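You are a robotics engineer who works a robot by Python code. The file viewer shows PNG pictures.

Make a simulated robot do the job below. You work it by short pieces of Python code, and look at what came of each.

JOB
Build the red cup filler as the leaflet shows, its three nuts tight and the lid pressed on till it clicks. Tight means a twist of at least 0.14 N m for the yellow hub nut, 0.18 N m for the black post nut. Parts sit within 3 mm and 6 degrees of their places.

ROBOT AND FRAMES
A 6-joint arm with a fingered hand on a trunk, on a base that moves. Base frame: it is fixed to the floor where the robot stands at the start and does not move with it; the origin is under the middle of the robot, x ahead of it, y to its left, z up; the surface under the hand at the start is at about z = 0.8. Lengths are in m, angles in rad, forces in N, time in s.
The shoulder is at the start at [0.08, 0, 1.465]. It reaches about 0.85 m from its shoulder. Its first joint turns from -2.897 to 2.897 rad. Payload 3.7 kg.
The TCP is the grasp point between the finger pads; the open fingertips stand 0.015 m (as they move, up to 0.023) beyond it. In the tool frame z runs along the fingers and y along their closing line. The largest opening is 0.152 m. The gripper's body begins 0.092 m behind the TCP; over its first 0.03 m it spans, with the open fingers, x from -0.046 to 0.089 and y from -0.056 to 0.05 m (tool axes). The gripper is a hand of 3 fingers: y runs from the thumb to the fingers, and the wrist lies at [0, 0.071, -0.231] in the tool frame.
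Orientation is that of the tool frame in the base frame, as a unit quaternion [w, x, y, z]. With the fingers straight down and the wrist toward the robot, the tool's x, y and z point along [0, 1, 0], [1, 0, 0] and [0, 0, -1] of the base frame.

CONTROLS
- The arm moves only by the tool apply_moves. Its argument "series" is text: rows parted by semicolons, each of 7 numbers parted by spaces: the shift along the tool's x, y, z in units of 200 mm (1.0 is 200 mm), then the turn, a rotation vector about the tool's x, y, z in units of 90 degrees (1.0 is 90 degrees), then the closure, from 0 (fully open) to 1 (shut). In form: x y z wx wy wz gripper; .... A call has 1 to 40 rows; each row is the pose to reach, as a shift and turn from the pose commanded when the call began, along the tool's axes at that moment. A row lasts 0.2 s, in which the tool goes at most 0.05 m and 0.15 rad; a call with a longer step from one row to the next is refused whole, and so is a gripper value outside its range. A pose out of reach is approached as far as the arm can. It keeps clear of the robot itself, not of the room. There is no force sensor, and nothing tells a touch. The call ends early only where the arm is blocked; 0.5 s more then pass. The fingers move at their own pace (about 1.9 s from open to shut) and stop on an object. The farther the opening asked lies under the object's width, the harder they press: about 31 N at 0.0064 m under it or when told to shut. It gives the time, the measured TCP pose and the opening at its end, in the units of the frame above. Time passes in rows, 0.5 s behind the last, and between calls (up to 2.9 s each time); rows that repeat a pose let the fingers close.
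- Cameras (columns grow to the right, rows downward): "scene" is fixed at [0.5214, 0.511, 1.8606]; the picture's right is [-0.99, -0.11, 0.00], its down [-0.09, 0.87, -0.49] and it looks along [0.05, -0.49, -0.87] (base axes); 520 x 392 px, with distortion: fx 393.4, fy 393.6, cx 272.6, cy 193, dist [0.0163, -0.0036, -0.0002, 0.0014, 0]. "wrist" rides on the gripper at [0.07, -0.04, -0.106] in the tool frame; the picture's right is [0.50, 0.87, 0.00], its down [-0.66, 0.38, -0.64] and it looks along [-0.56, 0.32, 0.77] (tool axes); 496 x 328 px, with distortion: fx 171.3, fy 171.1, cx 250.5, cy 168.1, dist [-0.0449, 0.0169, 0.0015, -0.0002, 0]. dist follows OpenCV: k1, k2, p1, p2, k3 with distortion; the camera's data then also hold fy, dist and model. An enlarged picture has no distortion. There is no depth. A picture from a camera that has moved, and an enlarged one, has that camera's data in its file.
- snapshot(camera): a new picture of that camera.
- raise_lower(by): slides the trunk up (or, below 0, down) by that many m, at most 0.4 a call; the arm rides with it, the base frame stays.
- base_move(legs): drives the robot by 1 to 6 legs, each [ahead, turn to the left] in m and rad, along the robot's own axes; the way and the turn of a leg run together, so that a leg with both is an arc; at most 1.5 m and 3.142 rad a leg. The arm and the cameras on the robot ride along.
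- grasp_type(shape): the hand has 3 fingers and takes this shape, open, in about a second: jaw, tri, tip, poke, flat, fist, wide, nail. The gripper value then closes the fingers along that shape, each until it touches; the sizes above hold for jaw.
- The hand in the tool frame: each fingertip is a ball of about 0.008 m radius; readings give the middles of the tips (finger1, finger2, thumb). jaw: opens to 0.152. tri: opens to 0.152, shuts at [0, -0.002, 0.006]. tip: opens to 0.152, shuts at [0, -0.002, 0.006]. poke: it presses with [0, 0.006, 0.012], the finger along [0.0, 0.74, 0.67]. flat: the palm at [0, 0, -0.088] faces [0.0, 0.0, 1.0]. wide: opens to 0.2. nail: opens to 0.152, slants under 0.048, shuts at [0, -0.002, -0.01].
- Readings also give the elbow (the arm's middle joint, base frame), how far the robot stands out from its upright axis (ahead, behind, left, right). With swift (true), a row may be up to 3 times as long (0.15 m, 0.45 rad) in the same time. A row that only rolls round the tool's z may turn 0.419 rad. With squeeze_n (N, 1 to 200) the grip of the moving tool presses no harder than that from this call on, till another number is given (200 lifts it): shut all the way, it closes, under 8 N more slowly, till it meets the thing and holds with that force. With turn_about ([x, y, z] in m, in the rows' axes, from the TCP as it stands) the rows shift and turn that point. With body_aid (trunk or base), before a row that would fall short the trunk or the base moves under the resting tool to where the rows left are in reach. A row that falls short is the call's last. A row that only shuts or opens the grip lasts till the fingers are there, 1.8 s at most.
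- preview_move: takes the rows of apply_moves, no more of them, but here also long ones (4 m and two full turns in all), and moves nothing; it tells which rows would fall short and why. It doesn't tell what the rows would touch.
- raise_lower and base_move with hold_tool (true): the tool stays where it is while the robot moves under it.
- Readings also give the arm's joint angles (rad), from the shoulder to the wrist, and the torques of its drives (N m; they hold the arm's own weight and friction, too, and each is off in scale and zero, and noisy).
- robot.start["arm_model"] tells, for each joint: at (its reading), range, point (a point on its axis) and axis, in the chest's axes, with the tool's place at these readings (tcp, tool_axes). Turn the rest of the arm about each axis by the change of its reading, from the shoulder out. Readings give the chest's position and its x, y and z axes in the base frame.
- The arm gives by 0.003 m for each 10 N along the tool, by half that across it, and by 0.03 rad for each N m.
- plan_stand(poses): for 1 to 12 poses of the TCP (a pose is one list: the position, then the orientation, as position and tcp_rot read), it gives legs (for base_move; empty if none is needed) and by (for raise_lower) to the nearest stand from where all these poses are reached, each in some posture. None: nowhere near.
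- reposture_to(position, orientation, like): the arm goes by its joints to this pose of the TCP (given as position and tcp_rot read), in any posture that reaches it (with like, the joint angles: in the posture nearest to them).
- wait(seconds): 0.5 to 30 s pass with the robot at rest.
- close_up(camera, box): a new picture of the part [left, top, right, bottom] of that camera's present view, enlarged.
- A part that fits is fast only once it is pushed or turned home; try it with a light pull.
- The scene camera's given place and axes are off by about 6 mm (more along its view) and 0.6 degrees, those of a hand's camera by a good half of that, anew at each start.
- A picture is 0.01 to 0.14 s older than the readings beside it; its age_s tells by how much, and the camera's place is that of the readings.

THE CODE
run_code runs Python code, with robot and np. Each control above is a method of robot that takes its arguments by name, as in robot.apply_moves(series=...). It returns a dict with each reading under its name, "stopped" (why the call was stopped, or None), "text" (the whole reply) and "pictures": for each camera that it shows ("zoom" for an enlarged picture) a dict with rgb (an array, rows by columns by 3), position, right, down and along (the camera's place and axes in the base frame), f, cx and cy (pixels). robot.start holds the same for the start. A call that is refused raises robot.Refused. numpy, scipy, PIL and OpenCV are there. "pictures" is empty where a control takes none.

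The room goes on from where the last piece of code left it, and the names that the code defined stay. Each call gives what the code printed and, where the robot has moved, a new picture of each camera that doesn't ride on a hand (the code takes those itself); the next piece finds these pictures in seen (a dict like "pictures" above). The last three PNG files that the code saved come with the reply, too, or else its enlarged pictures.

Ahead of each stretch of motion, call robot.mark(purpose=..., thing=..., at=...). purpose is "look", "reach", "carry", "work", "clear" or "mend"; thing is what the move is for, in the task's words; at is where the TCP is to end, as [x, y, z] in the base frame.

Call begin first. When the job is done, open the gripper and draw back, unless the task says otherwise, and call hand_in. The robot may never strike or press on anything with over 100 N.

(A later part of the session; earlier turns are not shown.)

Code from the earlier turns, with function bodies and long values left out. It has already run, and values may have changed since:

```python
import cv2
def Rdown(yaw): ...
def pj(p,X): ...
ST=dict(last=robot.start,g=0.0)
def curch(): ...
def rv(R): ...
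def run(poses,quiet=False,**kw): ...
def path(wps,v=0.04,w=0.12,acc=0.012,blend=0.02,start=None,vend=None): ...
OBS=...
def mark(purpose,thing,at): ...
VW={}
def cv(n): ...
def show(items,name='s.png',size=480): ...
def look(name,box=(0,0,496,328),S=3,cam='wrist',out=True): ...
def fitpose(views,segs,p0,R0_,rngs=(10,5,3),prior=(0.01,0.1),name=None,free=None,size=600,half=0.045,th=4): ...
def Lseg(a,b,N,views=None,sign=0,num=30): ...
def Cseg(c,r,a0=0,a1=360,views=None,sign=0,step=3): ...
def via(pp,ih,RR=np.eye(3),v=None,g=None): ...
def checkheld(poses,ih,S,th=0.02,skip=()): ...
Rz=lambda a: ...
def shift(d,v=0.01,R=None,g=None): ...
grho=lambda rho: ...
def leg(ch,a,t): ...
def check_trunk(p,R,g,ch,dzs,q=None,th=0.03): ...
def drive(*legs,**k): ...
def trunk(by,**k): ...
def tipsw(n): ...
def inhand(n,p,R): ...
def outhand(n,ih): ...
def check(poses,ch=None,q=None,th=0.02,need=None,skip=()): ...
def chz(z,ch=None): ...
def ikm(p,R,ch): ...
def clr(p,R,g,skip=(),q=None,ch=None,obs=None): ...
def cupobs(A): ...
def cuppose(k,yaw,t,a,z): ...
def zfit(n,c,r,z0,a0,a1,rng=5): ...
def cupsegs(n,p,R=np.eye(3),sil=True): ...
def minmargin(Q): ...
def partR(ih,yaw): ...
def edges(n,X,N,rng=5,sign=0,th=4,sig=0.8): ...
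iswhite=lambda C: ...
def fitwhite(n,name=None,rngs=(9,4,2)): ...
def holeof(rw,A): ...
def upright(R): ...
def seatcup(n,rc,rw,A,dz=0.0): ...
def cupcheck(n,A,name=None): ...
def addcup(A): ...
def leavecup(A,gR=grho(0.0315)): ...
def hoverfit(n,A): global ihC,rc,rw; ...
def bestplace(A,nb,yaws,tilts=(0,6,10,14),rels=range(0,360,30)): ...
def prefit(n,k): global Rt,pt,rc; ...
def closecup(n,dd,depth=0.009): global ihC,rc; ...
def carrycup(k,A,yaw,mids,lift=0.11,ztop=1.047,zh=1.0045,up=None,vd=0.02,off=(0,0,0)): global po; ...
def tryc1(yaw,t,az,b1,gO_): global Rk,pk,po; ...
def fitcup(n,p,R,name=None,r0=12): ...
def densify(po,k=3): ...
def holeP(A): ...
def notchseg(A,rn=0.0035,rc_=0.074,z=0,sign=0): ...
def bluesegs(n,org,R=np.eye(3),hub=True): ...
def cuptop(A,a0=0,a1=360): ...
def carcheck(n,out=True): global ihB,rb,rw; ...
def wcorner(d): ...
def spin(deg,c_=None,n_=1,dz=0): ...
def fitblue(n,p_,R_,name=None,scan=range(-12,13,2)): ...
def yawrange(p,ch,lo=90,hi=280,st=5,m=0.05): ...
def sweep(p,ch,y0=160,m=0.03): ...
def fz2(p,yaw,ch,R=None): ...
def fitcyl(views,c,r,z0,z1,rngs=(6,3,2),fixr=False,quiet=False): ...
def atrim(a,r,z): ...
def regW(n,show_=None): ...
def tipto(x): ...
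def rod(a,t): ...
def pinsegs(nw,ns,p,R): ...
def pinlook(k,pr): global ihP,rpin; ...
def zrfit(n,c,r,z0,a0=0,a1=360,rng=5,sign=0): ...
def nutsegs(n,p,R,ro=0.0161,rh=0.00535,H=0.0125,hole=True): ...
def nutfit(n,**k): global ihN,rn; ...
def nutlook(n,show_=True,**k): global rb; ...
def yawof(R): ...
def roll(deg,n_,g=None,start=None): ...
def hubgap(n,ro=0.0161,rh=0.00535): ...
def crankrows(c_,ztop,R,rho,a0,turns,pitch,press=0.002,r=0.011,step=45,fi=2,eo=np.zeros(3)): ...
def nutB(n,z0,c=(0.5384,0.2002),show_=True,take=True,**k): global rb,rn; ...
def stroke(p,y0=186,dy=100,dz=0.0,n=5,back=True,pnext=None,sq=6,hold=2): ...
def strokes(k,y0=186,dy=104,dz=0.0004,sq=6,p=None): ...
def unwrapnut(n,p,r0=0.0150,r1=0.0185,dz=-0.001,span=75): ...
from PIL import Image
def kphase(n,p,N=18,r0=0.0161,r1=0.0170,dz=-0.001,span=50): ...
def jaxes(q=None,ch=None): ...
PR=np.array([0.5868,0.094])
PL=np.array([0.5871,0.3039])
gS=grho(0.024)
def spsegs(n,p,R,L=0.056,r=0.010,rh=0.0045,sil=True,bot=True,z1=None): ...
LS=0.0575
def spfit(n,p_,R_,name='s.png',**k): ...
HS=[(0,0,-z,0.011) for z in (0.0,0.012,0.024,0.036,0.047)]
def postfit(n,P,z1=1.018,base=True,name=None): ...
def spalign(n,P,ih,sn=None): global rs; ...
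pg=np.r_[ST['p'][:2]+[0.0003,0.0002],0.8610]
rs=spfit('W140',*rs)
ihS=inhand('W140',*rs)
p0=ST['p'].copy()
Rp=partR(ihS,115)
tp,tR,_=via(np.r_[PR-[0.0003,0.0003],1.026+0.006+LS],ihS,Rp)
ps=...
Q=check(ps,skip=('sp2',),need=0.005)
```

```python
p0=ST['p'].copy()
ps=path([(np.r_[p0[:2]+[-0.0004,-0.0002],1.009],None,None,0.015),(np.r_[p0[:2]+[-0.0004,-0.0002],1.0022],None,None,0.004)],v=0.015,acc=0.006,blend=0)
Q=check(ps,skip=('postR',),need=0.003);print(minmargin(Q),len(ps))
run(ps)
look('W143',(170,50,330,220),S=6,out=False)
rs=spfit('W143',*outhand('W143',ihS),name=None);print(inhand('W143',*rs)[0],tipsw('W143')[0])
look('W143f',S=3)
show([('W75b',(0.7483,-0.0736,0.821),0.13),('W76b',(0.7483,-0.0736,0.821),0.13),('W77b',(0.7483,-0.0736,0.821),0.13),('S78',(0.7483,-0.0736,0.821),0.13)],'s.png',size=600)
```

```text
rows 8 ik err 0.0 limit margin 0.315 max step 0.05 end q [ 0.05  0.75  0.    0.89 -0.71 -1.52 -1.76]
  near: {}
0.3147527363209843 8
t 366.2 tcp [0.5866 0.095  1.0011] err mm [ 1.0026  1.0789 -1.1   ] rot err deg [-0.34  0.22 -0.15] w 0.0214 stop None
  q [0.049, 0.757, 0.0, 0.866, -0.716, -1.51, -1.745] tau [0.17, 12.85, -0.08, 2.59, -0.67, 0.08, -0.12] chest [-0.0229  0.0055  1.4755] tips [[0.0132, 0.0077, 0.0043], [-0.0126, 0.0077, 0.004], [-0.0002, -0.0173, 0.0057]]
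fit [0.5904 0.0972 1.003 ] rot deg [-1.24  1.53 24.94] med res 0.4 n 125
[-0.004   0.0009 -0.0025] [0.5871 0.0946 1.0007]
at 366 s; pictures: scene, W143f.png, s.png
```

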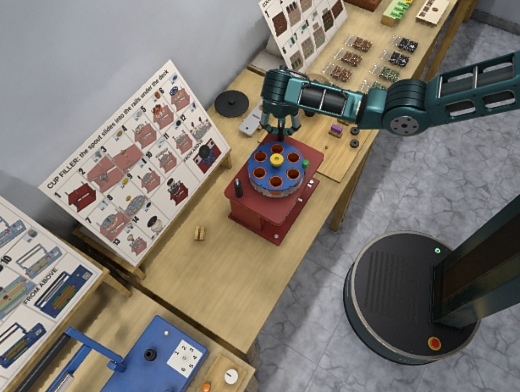

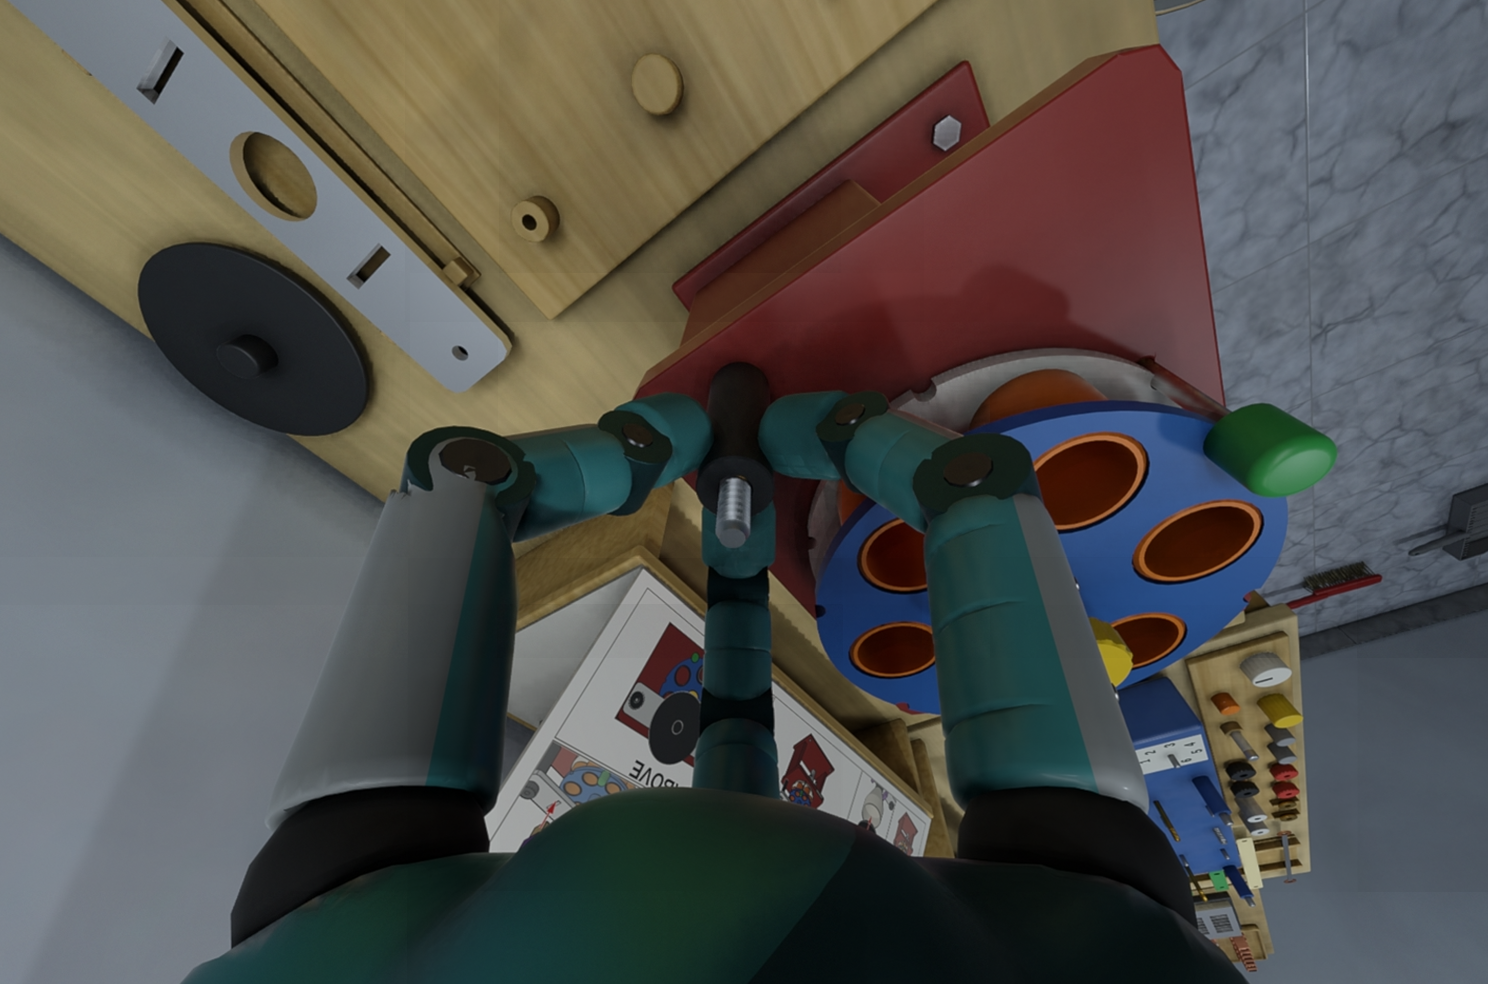

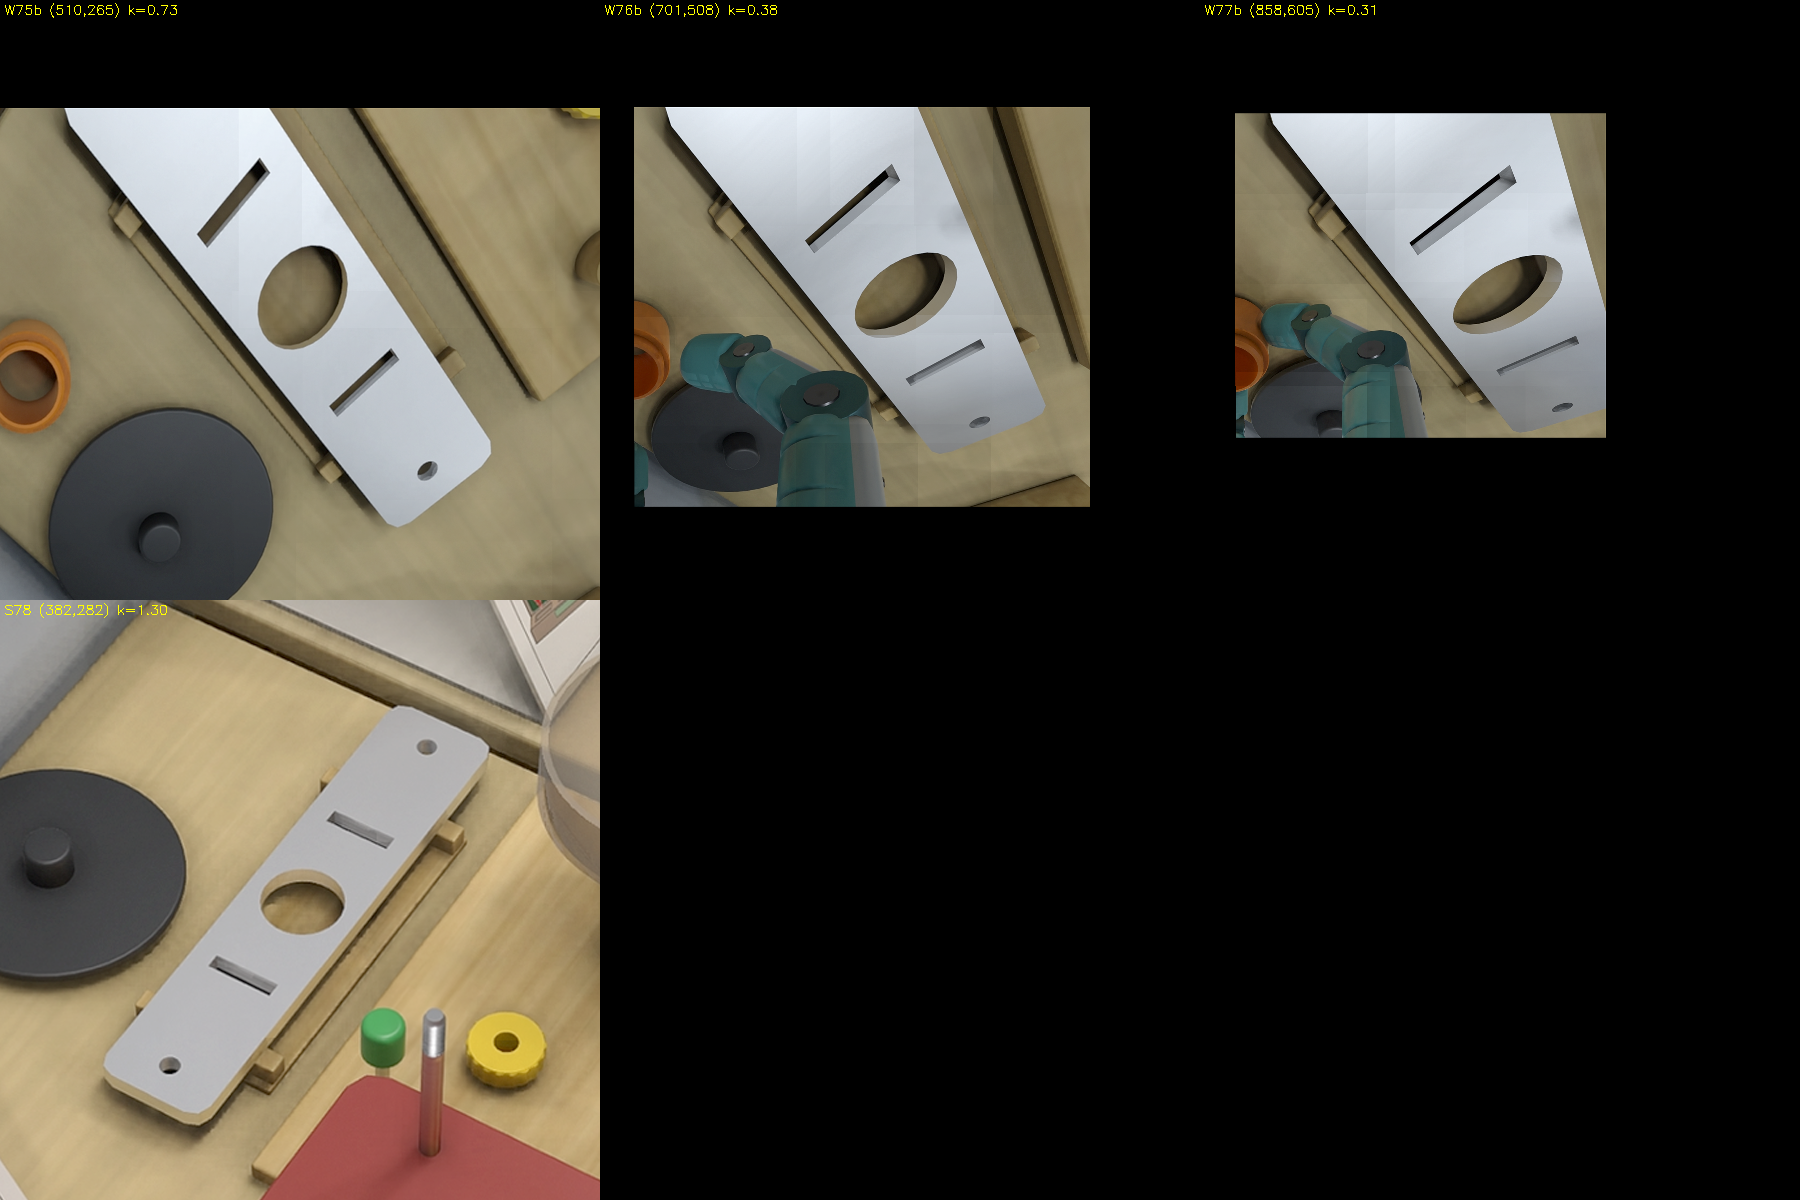

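```python
def rectify(n,c,z,hv,hu,res=0.00025):
    vs=np.arange(hv,-hv,-res);us=np.arange(hu,-hu,-res)
    Vv,Uu=np.meshgrid(vs,us,indexing='ij');X=np.c_[Vv.ravel()+c[0],Uu.ravel()+c[1],np.full(Vv.size,z)]
    U=pj(cv(n),X).reshape(*Vv.shape,2).astype(np.float32)
    im=cv2.remap(VW[n]['rgb'],U[...,0],U[...,1],cv2.INTER_CUBIC);im=(255*(im/255.)**0.8).astype(np.uint8).copy()
    for k in np.arange(-0.2,0.2,0.01):
        x=int(round((hu-k)/res));y=int(round((hv-k)/res))
        if 0<=x<im.shape[1]: cv2.line(im,(x,0),(x,6),(255,255,0),1);cv2.putText(im,'%d'%round(k*1000),(x-10,18),0,0.35,(255,255,0),1)
        if 0<=y<im.shape[0]: cv2.line(im,(0,y),(6,y),(255,255,0),1);cv2.putText(im,'%d'%round(k*1000),(8,y+4),0,0.35,(255,255,0),1)
    return im
BC=np.array([0.7483,-0.0736,0.821])
look('W143b',(0,0,190,150),S=6,out=False)
Image.fromarray(np.vstack([rectify(n,BC,0.821,0.045,0.14,0.0002) for n in ('S78','W75b','W143b')])).save('r.png')
```

```text
at 366 s; pictures: r.png
```

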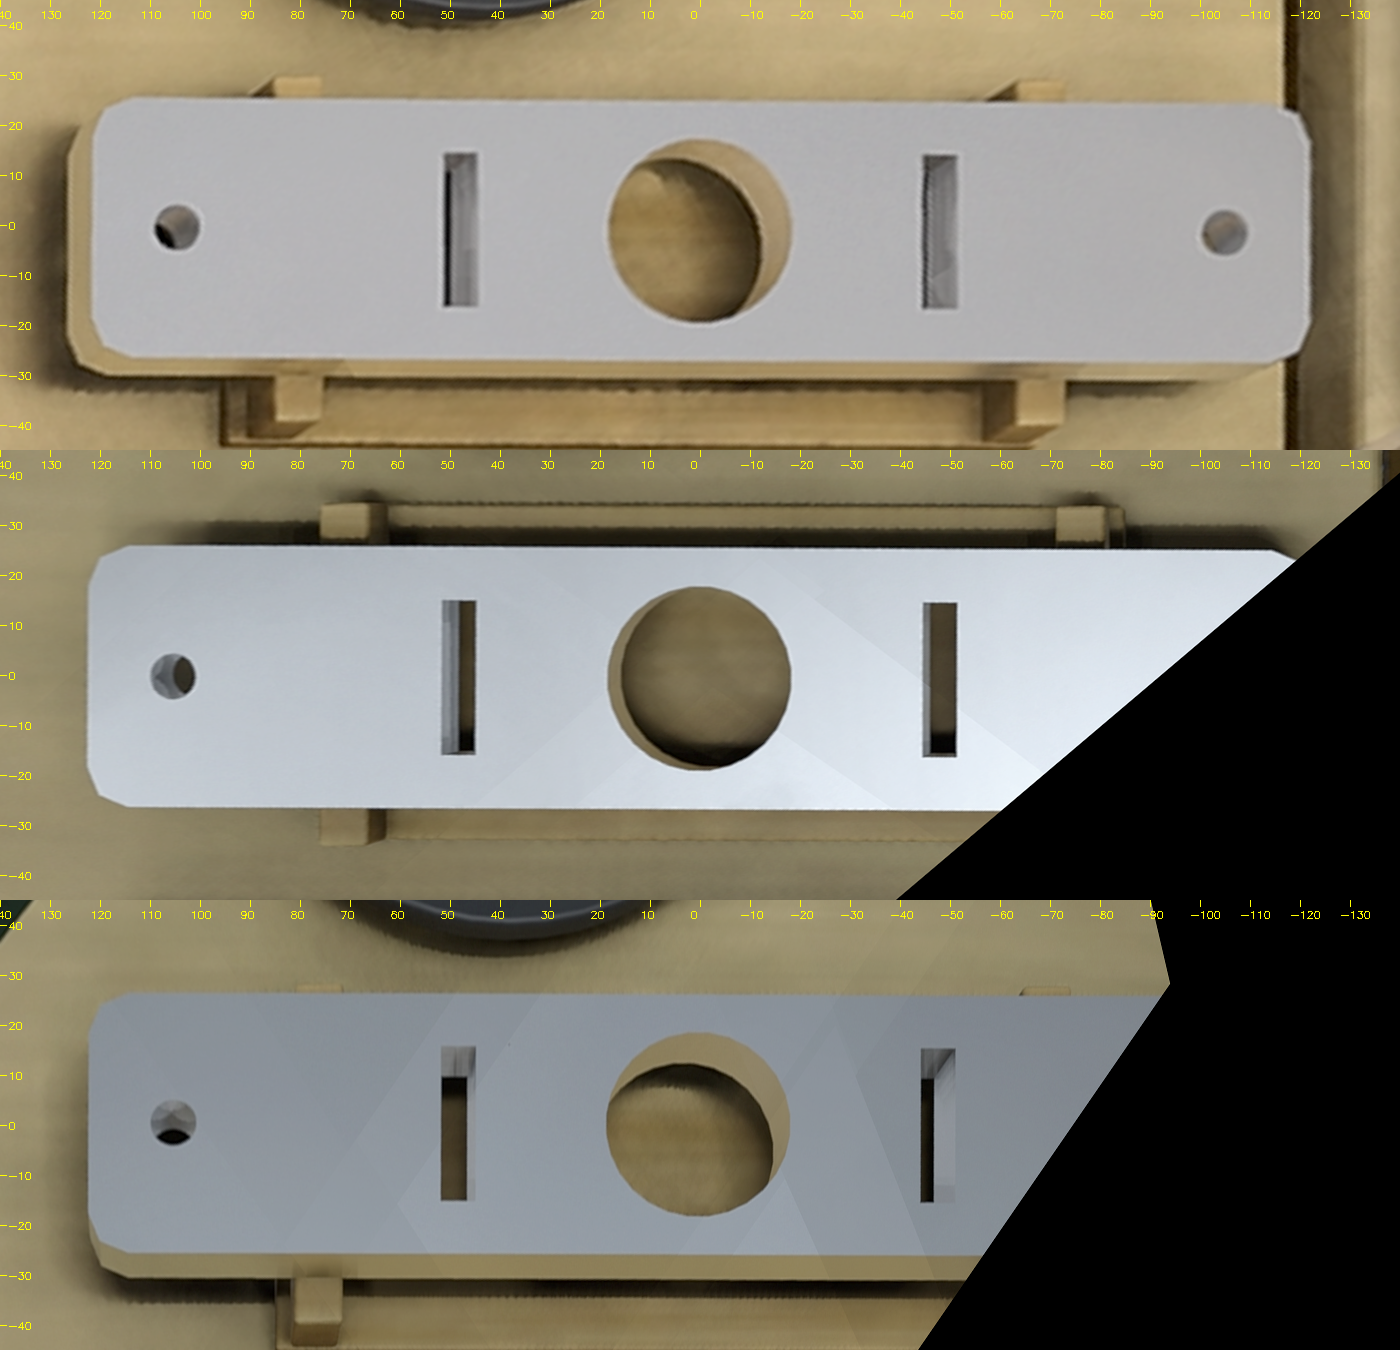

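```python
Image.fromarray(np.vstack([rectify(n,BC,0.813,0.05,0.14,0.0002) for n in ('S78','W75b','W143b')])).save('r.png')
OBS['spR']=('c',PR.copy(),0.010,0.95,1.008);OBS.pop('sp2',None)
ch0=curch()
def ev(p,y,g,ch,skip=()):
    q,m=ikm(np.array(p),Rdown(y),ch)
    if m<0.02: return None
    c=clr(p,Rdown(y),g,skip=skip,q=q,ch=ch);return (round(m,2),round(q[3],2),round(c[0]*1000),c[1],c[2])
for nm,y,dv,du,rho in (('c',150,0,-0.039,0.043),('b',120,0.011,-0.054,0.05)):
    for fw in (0.05,0.08,0.11,0.15,0.2):
        c=leg(ch0,fw,0);row=[]
        for z in (1.2,1.27,1.34,1.41,1.476):
            row.append((z,ev([0.748+dv,-0.0736+du,0.8235],y,grho(rho),chz(z,c),skip=('bridge','table'))))
        print(nm,fw,[r for r in row if r[1]])
        print('     place',[(z,ev([0.587+dv,0.199+du,1.017],y,grho(rho),chz(z,c))) for z in (1.34,1.41,1.476)],ev([0.587+dv,0.199+du,1.06],y,grho(rho),chz(1.476,c)))
```

```text
c 0.05 []
     place [(1.34, (np.float64(0.21), np.float64(1.67), 8, 'white', 'fing')), (1.41, (np.float64(0.39), np.float64(1.57), 8, 'white', 'fing')), (1.476, (np.float64(0.57), np.float64(1.42), 8, 'white', 'fing'))] (np.float64(0.45), np.float64(1.53), 36, 'ynut', 'fing')
c 0.08 [(1.2, (np.float64(0.19), np.float64(0.7), 2, 'tray', 'fing'))]
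     place [(1.34, (np.float64(0.14), np.float64(1.82), 8, 'white', 'fing')), (1.41, (np.float64(0.33), np.float64(1.72), 8, 'white', 'fing')), (1.476, (np.float64(0.52), np.float64(1.57), 8, 'white', 'fing'))] (np.float64(0.39), np.float64(1.67), 36, 'ynut', 'fing')
c 0.11 [(1.2, (np.float64(0.13), np.float64(0.98), 2, 'tray', 'fing')), (1.27, (np.float64(0.19), np.float64(0.74), 2, 'tray', 'fing'))]
     place [(1.34, (np.float64(0.08), np.float64(1.95), 8, 'white', 'fing')), (1.41, (np.float64(0.27), np.float64(1.85), 8, 'white', 'fing')), (1.476, (np.float64(0.47), np.float64(1.71), 8, 'white', 'fing'))] (np.float64(0.34), np.float64(1.81), 36, 'ynut', 'fing')
c 0.15 [(1.2, (np.float64(0.07), np.float64(1.23), 2, 'tray', 'fing')), (1.27, (np.float64(0.1), np.float64(1.05), 2, 'tray', 'fing')), (1.34, (np.float64(0.17), np.float64(0.74), 2, 'tray', 'fing'))]
     place [(1.34, None), (1.41, (np.float64(0.22), np.float64(2.02), 8, 'white', 'fing')), (1.476, (np.float64(0.42), np.float64(1.87), 8, 'white', 'fing'))] (np.float64(0.29), np.float64(1.97), 36, 'ynut', 'fing')
c 0.2 [(1.27, (np.float64(0.02), np.float64(1.32), 2, 'tray', 'fing')), (1.34, (np.float64(0.06), np.float64(1.09), 2, 'tray', 'fing')), (1.41, (np.float64(0.13), np.float64(0.67), 2, 'tray', 'fing'))]
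     place [(1.34, None), (1.41, (np.float64(0.16), np.float64(2.21), 8, 'white', 'fing')), (1.476, (np.float64(0.38), np.float64(2.06), 8, 'white', 'fing'))] (np.float64(0.23), np.float64(2.16), 36, 'ynut', 'fing')
b 0.05 []
     place [(1.34, (np.float64(0.06), np.float64(1.47), 8, 'white', 'fing')), (1.41, (np.float64(0.2), np.float64(1.36), 8, 'white', 'fing')), (1.476, (np.float64(0.37), np.float64(1.2), 8, 'white', 'fing'))] (np.float64(0.26), np.float64(1.31), 34, 'postR', 'fing')
b 0.08 []
     place [(1.34, None), (1.41, (np.float64(0.14), np.float64(1.53), 8, 'white', 'fing')), (1.476, (np.float64(0.3), np.float64(1.38), 8, 'white', 'fing'))] (np.float64(0.2), np.float64(1.48), 34, 'postR', 'fing')
b 0.11 [(1.2, (np.float64(0.54), np.float64(0.57), 1, 'tray', 'fing'))]
     place [(1.34, None), (1.41, (np.float64(0.09), np.float64(1.68), 8, 'white', 'fing')), (1.476, (np.float64(0.25), np.float64(1.53), 8, 'white', 'fing'))] (np.float64(0.14), np.float64(1.63), 34, 'postR', 'fing')
b 0.15 [(1.2, (np.float64(0.62), np.float64(0.98), 1, 'tray', 'fing')), (1.27, (np.float64(0.71), np.float64(0.75), 1, 'tray', 'fing'))]
     place [(1.34, None), (1.41, (np.float64(0.03), np.float64(1.86), 8, 'white', 'fing')), (1.476, (np.float64(0.2), np.float64(1.72), 8, 'white', 'fing'))] (np.float64(0.09), np.float64(1.82), 34, 'postR', 'fing')
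b 0.2 [(1.2, (np.float64(0.51), np.float64(1.29), 0, 'deck', 'arm')), (1.27, (np.float64(0.6), np.float64(1.12), 1, 'tray', 'fing')), (1.34, (np.float64(0.75), np.float64(0.83), 1, 'tray', 'fing'))]
     place [(1.34, None), (1.41, None), (1.476, (np.float64(0.15), np.float64(1.92), 8, 'white', 'fing'))] (np.float64(0.03), np.float64(2.02), 34, 'postR', 'fing')
at 366 s; pictures: r.png
```

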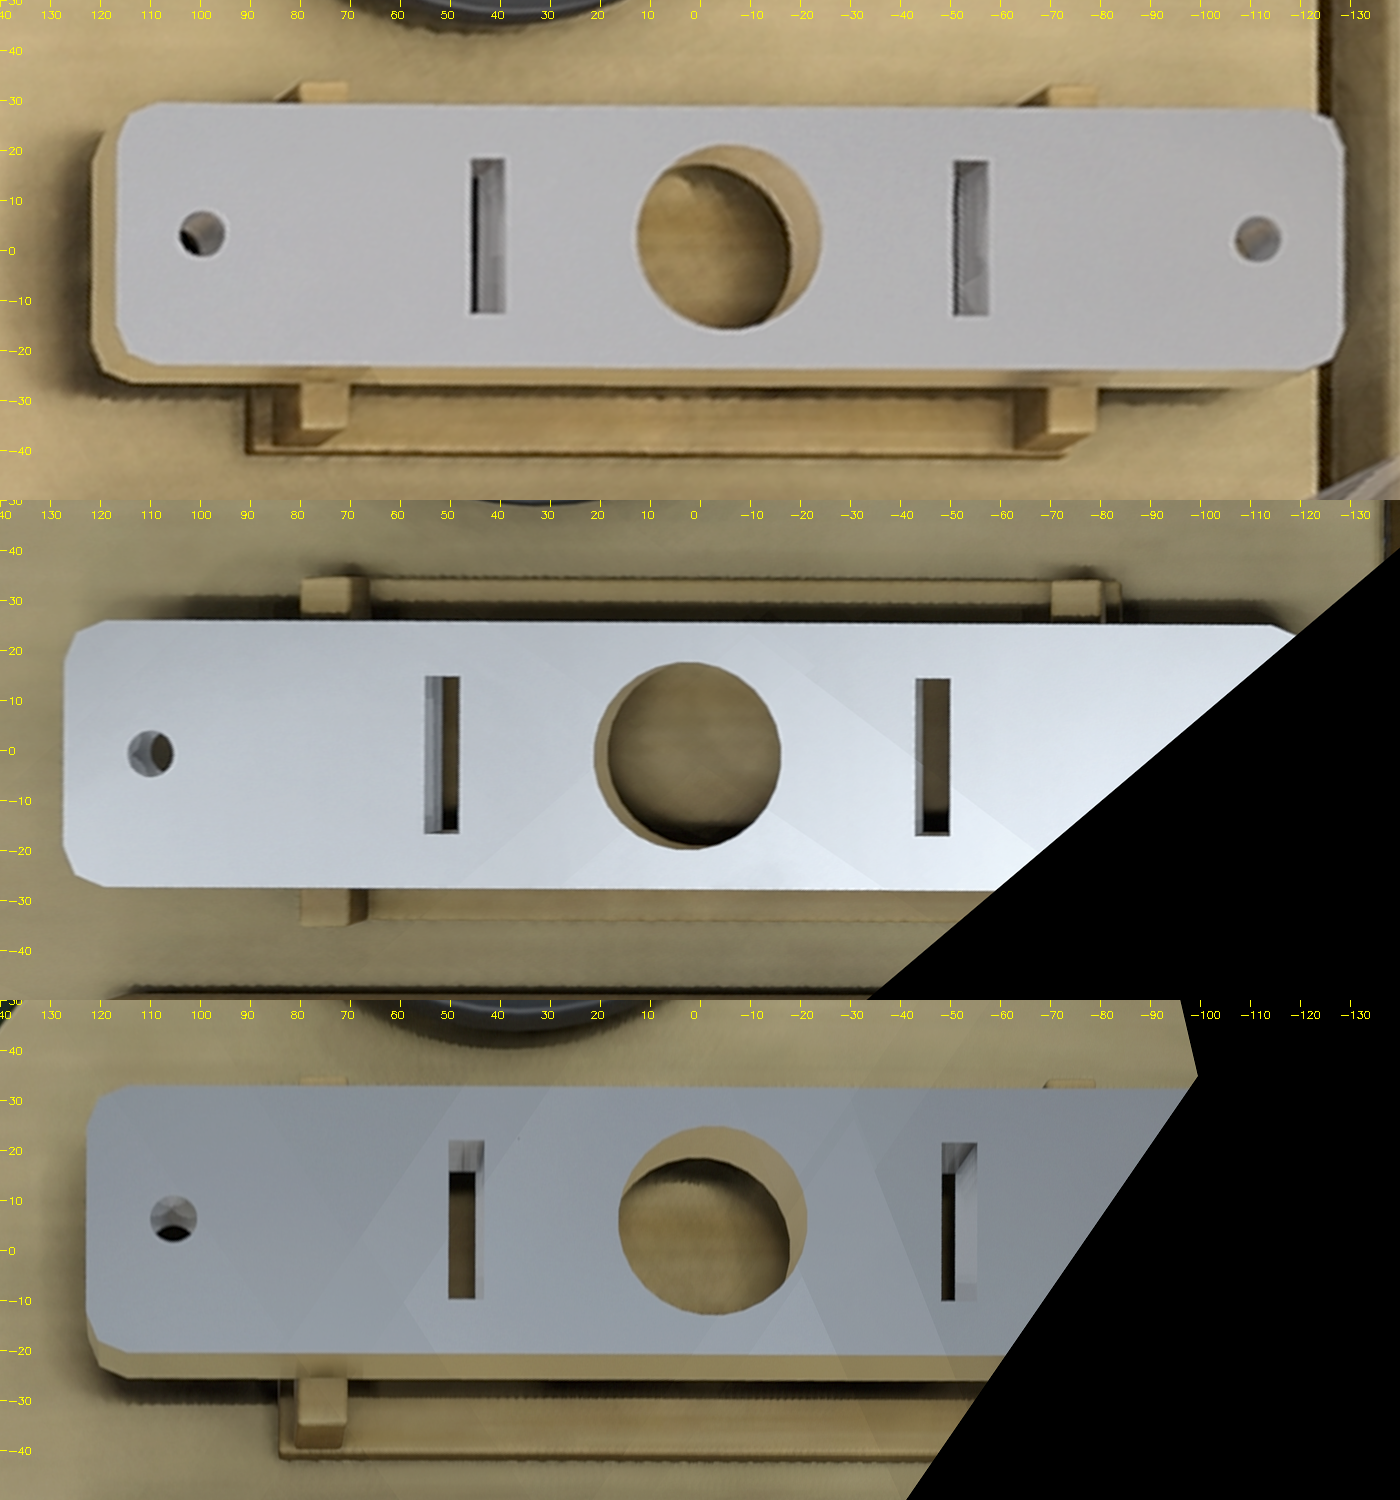

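```python
for fw in (0.06,0.08,0.10,0.12,0.15):
    c=leg(ch0,fw,0);top=chz(1.476,c)
    print('fw',fw,'R',sweep(np.r_[PR,1.03],top,140,0.04),'L',sweep(np.r_[PL,1.03],top,165,0.04),'bridge',fz2((0.748,-0.1126,0.8235),150,c),
      'nut',[fz2((0.4206,-0.098,0.822),y,c) for y in (100,120)],[fz2((0.4418,-0.1443,0.822),y,c) for y in (100,)],'brush',[fz2((0.49,-0.17,0.85),y,c) for y in (90,120,150)],'hop',fz2((0.607,-0.14,0.925),120,c),'hopplace',[fz2((0.587,0.199,1.16),y,c) for y in (140,160)],'lid',[fz2((0.855,-0.036,0.83),y,c) for y in (150,)])
c=leg(ch0,0.11,0)
for z in (1.24,1.27,1.30): print(z,ev([0.748,-0.1126,0.8235],150,grho(0.043),chz(z,c),skip=('bridge','table','tray')),ev([0.748,-0.1126,0.86],150,grho(0.043),chz(z,c),skip=('bridge','table','tray')))
```

```text
fw 0.06 R (88, 172) L (101, 197) bridge (1.06, 1.18) nut [(1.21, 1.48), (1.18, 1.48)] [(1.18, 1.48)] brush [(1.21, 1.48), (1.15, 1.48), None] hop (1.12, 1.48) hopplace [(1.45, 1.48), (1.39, 1.48)] lid [None]
fw 0.08 R (92, 172) L (81, 197) bridge (1.06, 1.24) nut [(1.21, 1.48), (1.18, 1.48)] [(1.18, 1.48)] brush [(1.21, 1.48), (1.15, 1.48), None] hop (1.15, 1.48) hopplace [(1.48, 1.48), (1.42, 1.48)] lid [None]
fw 0.1 R (96, 172) L (101, 197) bridge (1.06, 1.27) nut [(1.21, 1.48), (1.18, 1.48)] [(1.18, 1.48)] brush [(1.21, 1.48), (1.18, 1.48), None] hop (1.15, 1.48) hopplace [(1.48, 1.48), (1.45, 1.48)] lid [None]
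fw 0.12 R (100, 172) L (113, 197) bridge (1.06, 1.33) nut [(1.21, 1.48), (1.18, 1.48)] [(1.18, 1.48)] brush [(1.21, 1.48), (1.18, 1.48), None] hop (1.18, 1.48) hopplace [None, (1.48, 1.48)] lid [None]
fw 0.15 R (104, 172) L (121, 197) bridge (1.09, 1.36) nut [(1.21, 1.48), (1.21, 1.48)] [(1.18, 1.48)] brush [(1.21, 1.48), (1.18, 1.48), None] hop (1.21, 1.48) hopplace [None, (1.48, 1.48)] lid [(1.06, 1.12)]
1.24 (np.float64(0.16), np.float64(0.86), 28, 'hop5', 'fing') (np.float64(0.13), np.float64(0.97), 20, 'hopper', 'fing')
1.27 (np.float64(0.19), np.float64(0.74), 28, 'hop5', 'fing') (np.float64(0.15), np.float64(0.88), 20, 'hopper', 'fing')
1.3 (np.float64(0.23), np.float64(0.54), 28, 'hop5', 'fing') (np.float64(0.18), np.float64(0.77), 20, 'hopper', 'fing')
at 366 s; pictures: none, as the robot has not moved
```

```python
gB=grho(0.0435);c1=leg(curch(),0.10,0);dB=c1[0]-curch()[0]
pB=np.array([0.7483,-0.0736-0.039,0.8235]);pA=pB+[0,0,0.085+0.216]-dB
p0=ST['p'].copy();ps0=[(p0,ST['R'],grho(0.022))]
ps=path([(p0+[0,0,0.05],Rdown(116),gS,0.02),(np.array([0.61,0.03,1.10]),Rdown(130),grho(0.03)),(pA,Rdown(150),gB)],v=0.045,blend=0.025,start=ps0[-1])
Q=check(ps0+ps,need=0.0005);print(minmargin(Q),len(ps))
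check_trunk(pA+dB,Rdown(150),gB,c1,np.linspace(0,-0.216,12),q=Q[-1],th=0.04)
assert minmargin(Q)>0.05
mark('clear','second black spacer',p0+[0,0,0.05]);run(ps0,quiet=True)
mark('reach','grey bridge',pB);run(ps)
drive((0.10,0))
look('W144',S=3);print(tipsw('W144')[0],ST['p'])
```

```text
rows 13 ik err 1e-05 limit margin 0.135 max step 0.16 end q [ 0.56  0.95  0.    0.95 -0.18 -1.22 -2.87]
  near: {'postR': (8.8, 0, 'fing'), 'spR': (2.9, 0, 'fing')}
0.13498875169772084 12
  trunk: {'hopper': (np.float64(0.023), np.float64(-0.216), 'fing'), 'hop5': (np.float64(0.0293), np.float64(-0.216), 'fing'), 'hop4': (np.float64(0.0383), np.float64(-0.216), 'fing')}
t 370.4 tcp [ 0.6557 -0.1431  1.1256] err mm [2.5363 0.264  1.1   ] rot err deg [-0.15  0.33  0.37] w 0.0697 stop None
  q [0.56, 0.96, 0.0, 0.925, -0.187, -1.218, -2.869] tau [0.29, 13.91, 0.29, 3.35, -0.24, 0.45, -0.08] chest [-0.0228  0.005   1.4755] tips [[0.0367, 0.0223, 0.0063], [-0.0372, 0.0212, 0.0055], [0.0009, -0.0435, 0.0057]]
t 372.2 tcp [ 0.7512 -0.1126  1.1235] err mm [ 2.6824 -1.1143 -1.6951] rot err deg [-0.07  0.23  0.23] w 0.0698 stop None
  q [0.56, 0.956, 0.0, 0.93, -0.187, -1.215, -2.866] tau [0.38, 14.64, 0.56, 3.08, -0.25, 0.52, -0.21] chest [0.0726 0.0368 1.4764] tips [[0.0381, 0.0219, 0.006], [-0.038, 0.0225, 0.0062], [0.0009, -0.0435, 0.0057]]
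[0.0775, 0.004, -0.122] [0.0814, 0.0029, 1.4764] [[0.9927, -0.1208, -0.0004], [0.1208, 0.9927, 0.0003], [0.0003, -0.0003, 1.0]]
[ 0.7514 -0.113   1.1236] [ 0.7485 -0.1115  1.1252]
at 372 s; pictures: scene, W144.png
```

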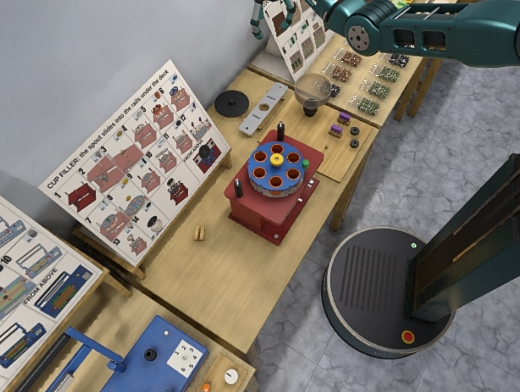

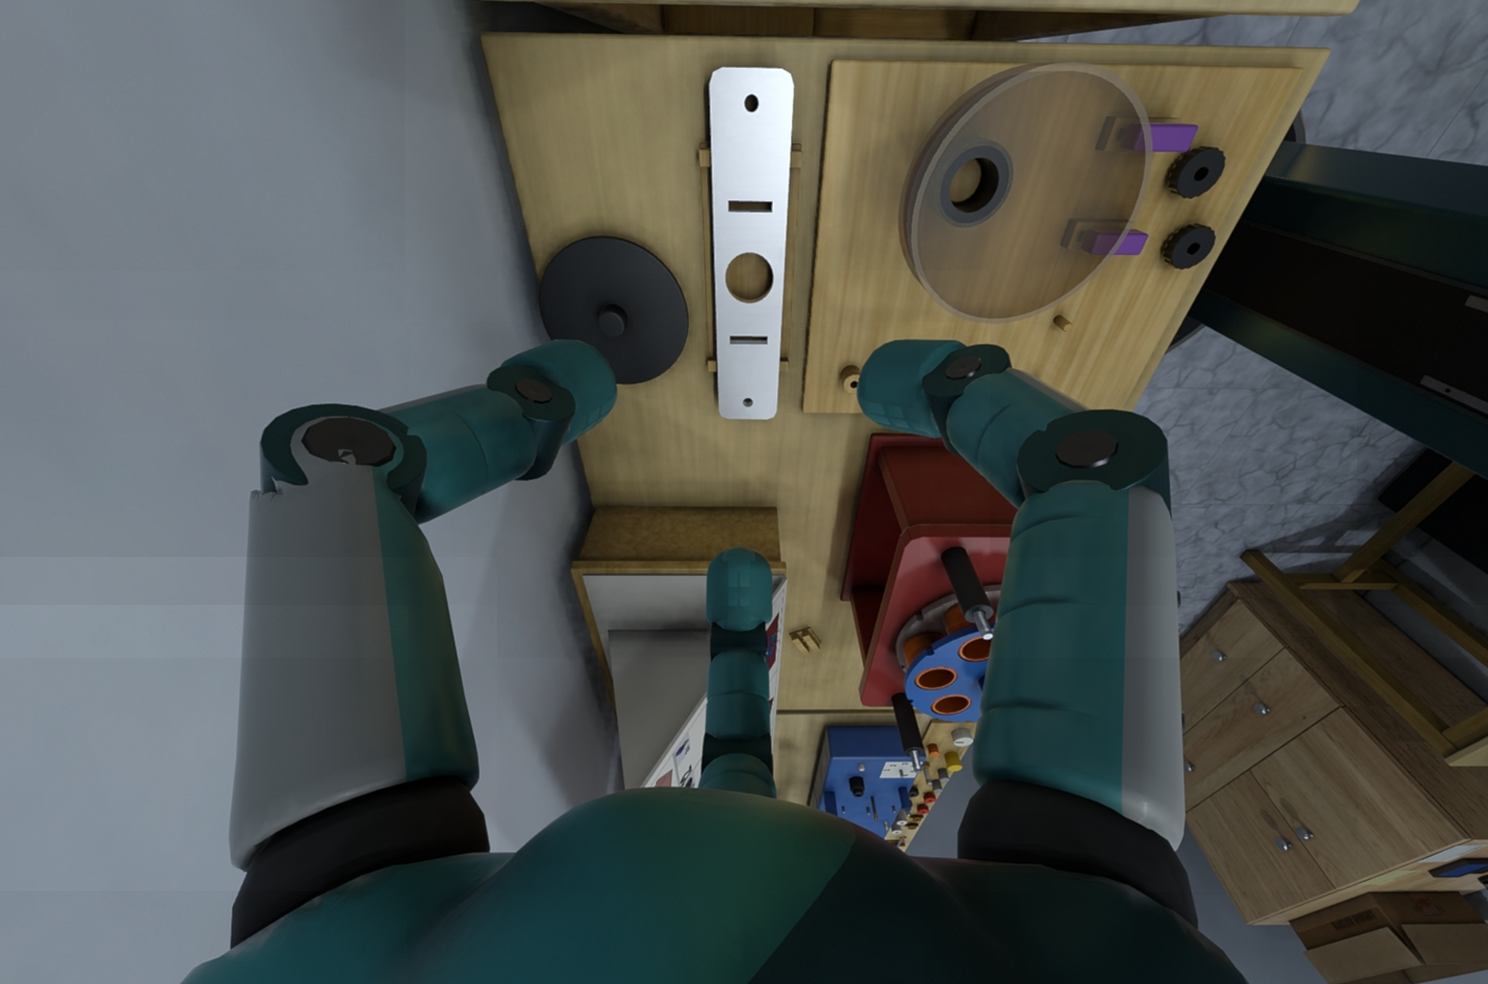

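```python
look('W144b',(170,0,440,150),S=6,out=False)
def brsegs(n,p,R,u0=-0.112,u1=0.112,holes=(1,-1),centre=True,slots=(1,-1),ends=()):
    sg=[Lseg(np.array([s*0.026,u0,0]),np.array([s*0.026,u1,0]),np.array([s,0,0.]),num=60) for s in (1,-1)]
    if centre: sg.append(Cseg([0,0,0],0.0184,step=4))
    for h in holes: sg.append(Cseg([0,h*0.105,0],0.0045,step=10))
    for s in slots:
        for e in (1,-1): sg.append(Lseg(np.array([-0.014,s*0.048+e*0.0034,0]),np.array([0.014,s*0.048+e*0.0034,0]),np.array([0,e,0.]),num=12))
    for e in ends: sg.append(Lseg(np.array([-0.016,e*0.122,0]),np.array([0.016,e*0.122,0]),np.array([0,e,0.]),num=12))
    return sg
rB=fitpose(['W144b'],brsegs('W144b',BC,np.eye(3),ends=(1,-1)),BC,Rz(-0.3),rngs=(12,6,3,2),prior=(0.004,0.004,0.002,0.005,0.005,0.03),name='s.png',half=0.13,size=900)
print(tipsw('W144b')[0])
check_trunk(ST['p'],ST['R'],gB,curch(),np.linspace(0,-0.216,12),th=0.045)
```

```text
fit [ 0.7465 -0.075   0.8225] rot deg [-0.24  0.04 -0.37] med res 0.14 n 354
[ 0.7514 -0.113   1.1236]
  trunk: {'hopper': (np.float64(0.0234), np.float64(-0.216), 'fing'), 'hop5': (np.float64(0.0298), np.float64(-0.216), 'fing'), 'hop4': (np.float64(0.0389), np.float64(-0.216), 'fing')}
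at 372 s; pictures: s.png
```

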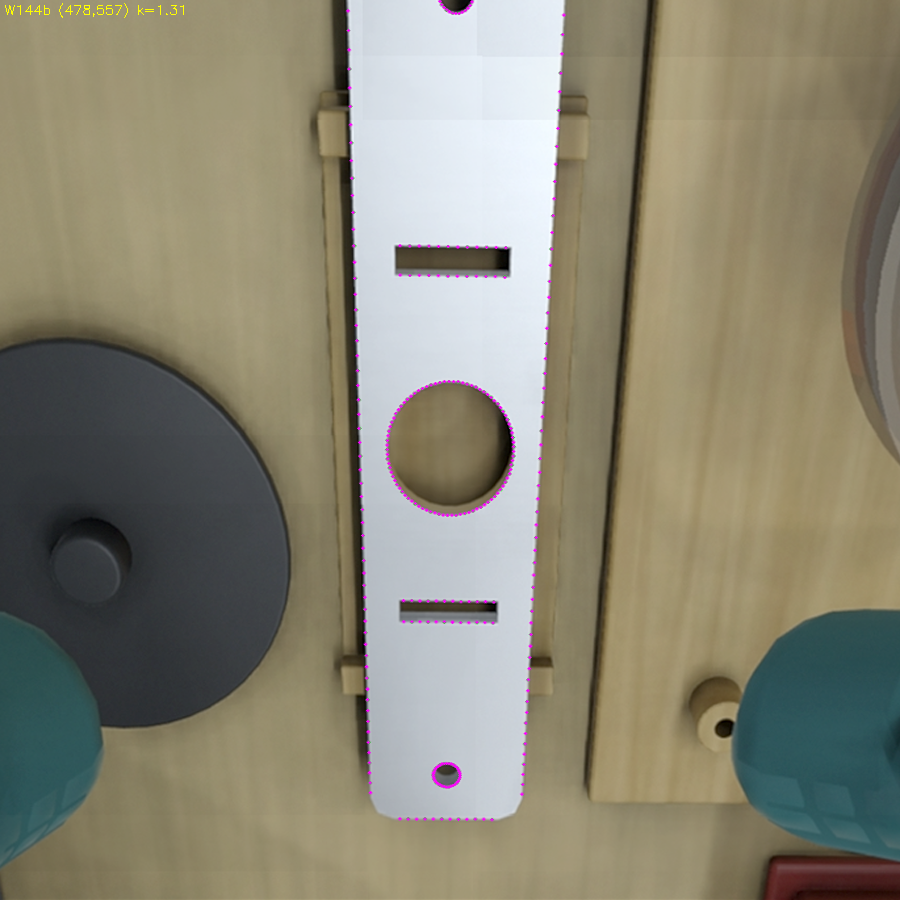

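```python
trunk(-0.216)
look('W145',(150,0,350,200),S=5,out=False)
rB=fitpose(['W145'],brsegs('W145',*rB,u1=0.05,holes=(-1,)),*rB,rngs=(15,8,3,2),prior=(0.004,0.004,0.003,0.005,0.005,0.03))
tp,tR=tipsw('W145');print(tp,ST['p'],yawof(tR))
goal=rB[0]+rB[1]@[0,-0.039,0.0025+0.022];pc=ST['p']+goal-tp;Rc=Rz(np.degrees(rv(rB[1]))[2]+150-yawof(tR))@ST['R']
ps=path([(pc,Rc,gB)],v=0.025);Q=check(ps,need=0.004);print(minmargin(Q))
run(ps)
look('W146',(130,0,370,230),S=5,out=False)
rB=fitpose(['W146'],brsegs('W146',*rB,u1=0.0,holes=(-1,)),*rB,rngs=(15,8,3,2),prior=(0.004,0.004,0.003,0.005,0.005,0.03),name='s.png',half=0.10,size=900)
tp,tR=tipsw('W146');print('tcp in part',rB[1].T@(tp-rB[0]),yawof(rB[1].T@tR));print([(rB[1].T@(tp+tR@t-rB[0])).round(4) for t in VW['W146']['tips']])
```

```text
t 375.4 tcp [ 0.7502 -0.1125  0.9088] err mm [ 1.6556 -1.0387 -0.5951] rot err deg [-0.   -0.02  0.23] w 0.0698 stop None
  q [0.56, 0.956, 0.0, 0.93, -0.187, -1.213, -2.866] tau [0.85, 14.05, 0.38, 3.32, -0.26, 0.77, -0.12] chest [0.072  0.036  1.2606] tips [[0.0381, 0.0219, 0.006], [-0.038, 0.0225, 0.0062], [0.0009, -0.0435, 0.0057]]
fit [ 0.7473 -0.0738  0.8221] rot deg [-0.17  0.12 -0.2 ] med res 0.16 n 294
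[ 0.7505 -0.113   0.9091] [ 0.7485 -0.1115  0.9094] 150.2161881978146
rows 4 ik err 0.0 limit margin 0.144 max step 0.07 end q [ 0.56  0.9   0.    0.81 -0.21 -1.04 -2.82]
  near: {'hopper': (17.5, 2, 'fing'), 'bridge': (9.3, 3, 'fing'), 'hop5': (16.9, 3, 'fing')}
0.14413913826384706
t 376.5 tcp [ 0.7488 -0.111   0.8456] err mm [ 3.5365  0.2643 -1.3999] rot err deg [-0.07  0.23  0.17] w 0.0698 stop None
  q [0.56, 0.915, 0.0, 0.778, -0.209, -1.028, -2.815] tau [0.49, 13.91, 0.51, 3.55, -0.27, 0.62, -0.14] chest [0.0722 0.0361 1.2606] tips [[0.0381, 0.0219, 0.006], [-0.038, 0.0225, 0.0062], [0.0009, -0.0435, 0.0057]]
fit [ 0.7478 -0.0729  0.822 ] rot deg [-0.2   0.1  -0.27] med res 0.15 n 253
tcp in part [-0.0002 -0.0386  0.0239] 149.92750905415323
[array([-0.0383, -0.0606,  0.0179]), array([-0.0007,  0.0056,  0.0179]), array([ 0.0369, -0.0611,  0.0179])]
at 377 s; pictures: scene, s.png
```

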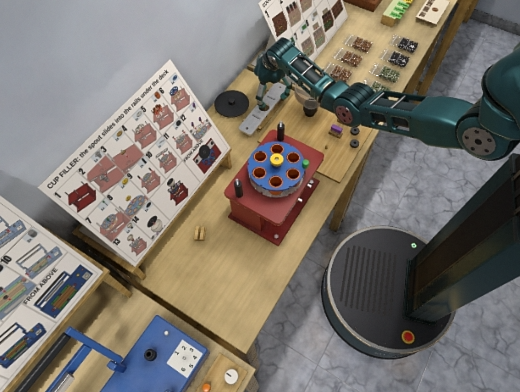

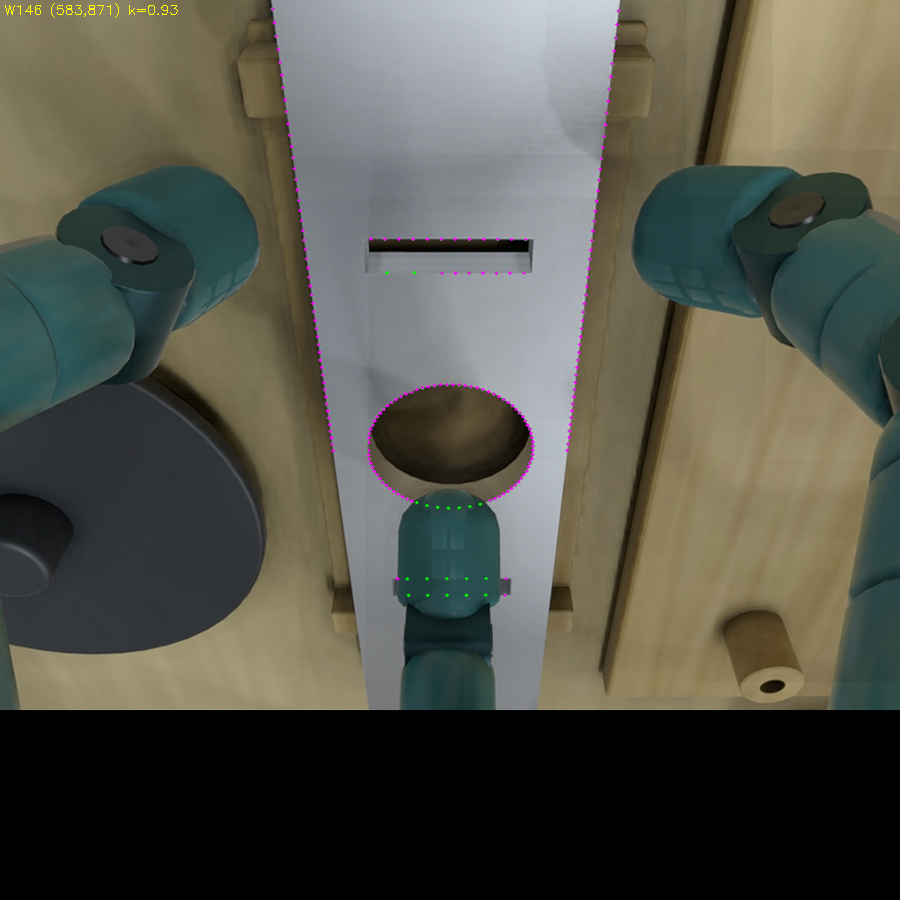

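```python
def brstate(n,name='s.png',take=True,guess=None,**k):
    global rB
    if take: look(n,(130,0,370,230),S=5,out=False)
    g_=guess or rB
    k.setdefault('u1',-0.01);k.setdefault('holes',(-1,));k.setdefault('slots',(-1,));k.setdefault('ends',(-1,))
    rB=fitpose([n],brsegs(n,*g_,**k),*g_,rngs=(15,8,3,2),prior=(0.004,0.004,0.003,0.03,0.03,0.03),name=name,half=0.11,size=800)
    tp,tR=tipsw(n);print('tcp in part',rB[1].T@(tp-rB[0]),'yaw',round(yawof(rB[1].T@tR),2),'tips',[(rB[1].T@(tp+tR@t-rB[0])).round(4) for t in VW[n]['tips']])
run(path([shift([0.0007,0,-0.0212])],v=0.008))
brstate('W147')
```

```text
t 377.5 tcp [ 0.7481 -0.1128  0.8244] err mm [ 2.1542 -1.5943 -1.3999] rot err deg [-0.07  0.23  0.17] w 0.0698 stop None
  q [0.56, 0.929, 0.0, 0.665, -0.223, -0.932, -2.789] tau [0.69, 14.25, -0.29, 3.35, -0.15, 0.57, -0.08] chest [0.0722 0.0361 1.2606] tips [[0.0381, 0.0219, 0.006], [-0.038, 0.0225, 0.0062], [0.0009, -0.0435, 0.0057]]
fit [ 0.7477 -0.0746  0.8209] rot deg [-0.19 -0.04 -0.21] med res 0.15 n 260
tcp in part [ 0.0007 -0.0388  0.0021] yaw 149.93 tips [array([-0.0374, -0.0608, -0.0038]), array([ 0.0002,  0.0053, -0.0039]), array([ 0.0378, -0.0614, -0.0038])]
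at 378 s; pictures: scene, s.png
```

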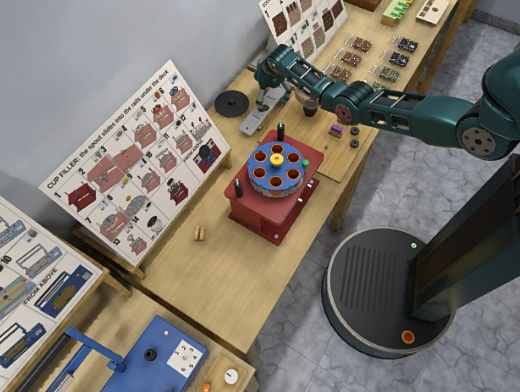

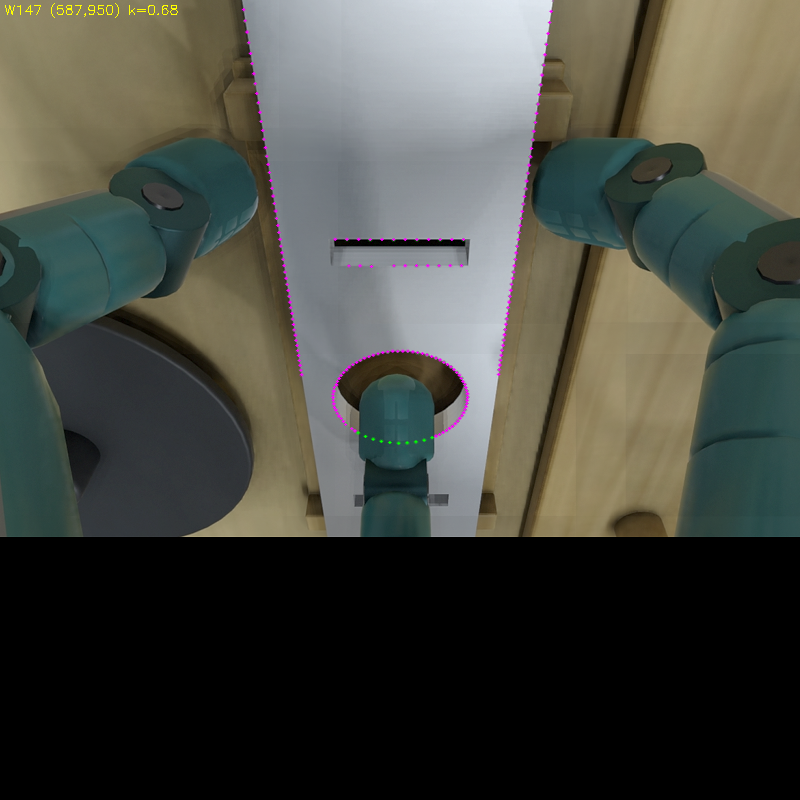

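```python
run([(ST['p'],ST['R'],1.0)]*3,squeeze_n=16)
brstate('W148')
```

```text
t 379.0 tcp [ 0.748  -0.1123  0.8242] err mm [ 2.0349 -1.0986 -1.5999] rot err deg [-0.07  0.23  0.17] w 0.0536 stop None
  q [0.56, 0.927, 0.0, 0.668, -0.223, -0.934, -2.789] tau [0.96, 14.4, 0.14, 3.48, -0.43, 0.71, -0.13] chest [0.0723 0.0362 1.2606] tips [[0.0326, 0.0182, 0.0064], [-0.0215, 0.0133, 0.0064], [-0.0004, -0.037, 0.0058]]
fit [ 0.748  -0.0749  0.8208] rot deg [-0.2   0.02 -0.05] med res 0.15 n 250
tcp in part [ 0.0002 -0.0381  0.0021] yaw 149.78 tips [array([-0.032 , -0.0571, -0.0043]), array([-0.0005, -0.0129, -0.0042]), array([ 0.0323, -0.0564, -0.0039])]
at 379 s; pictures: scene, s.png
```

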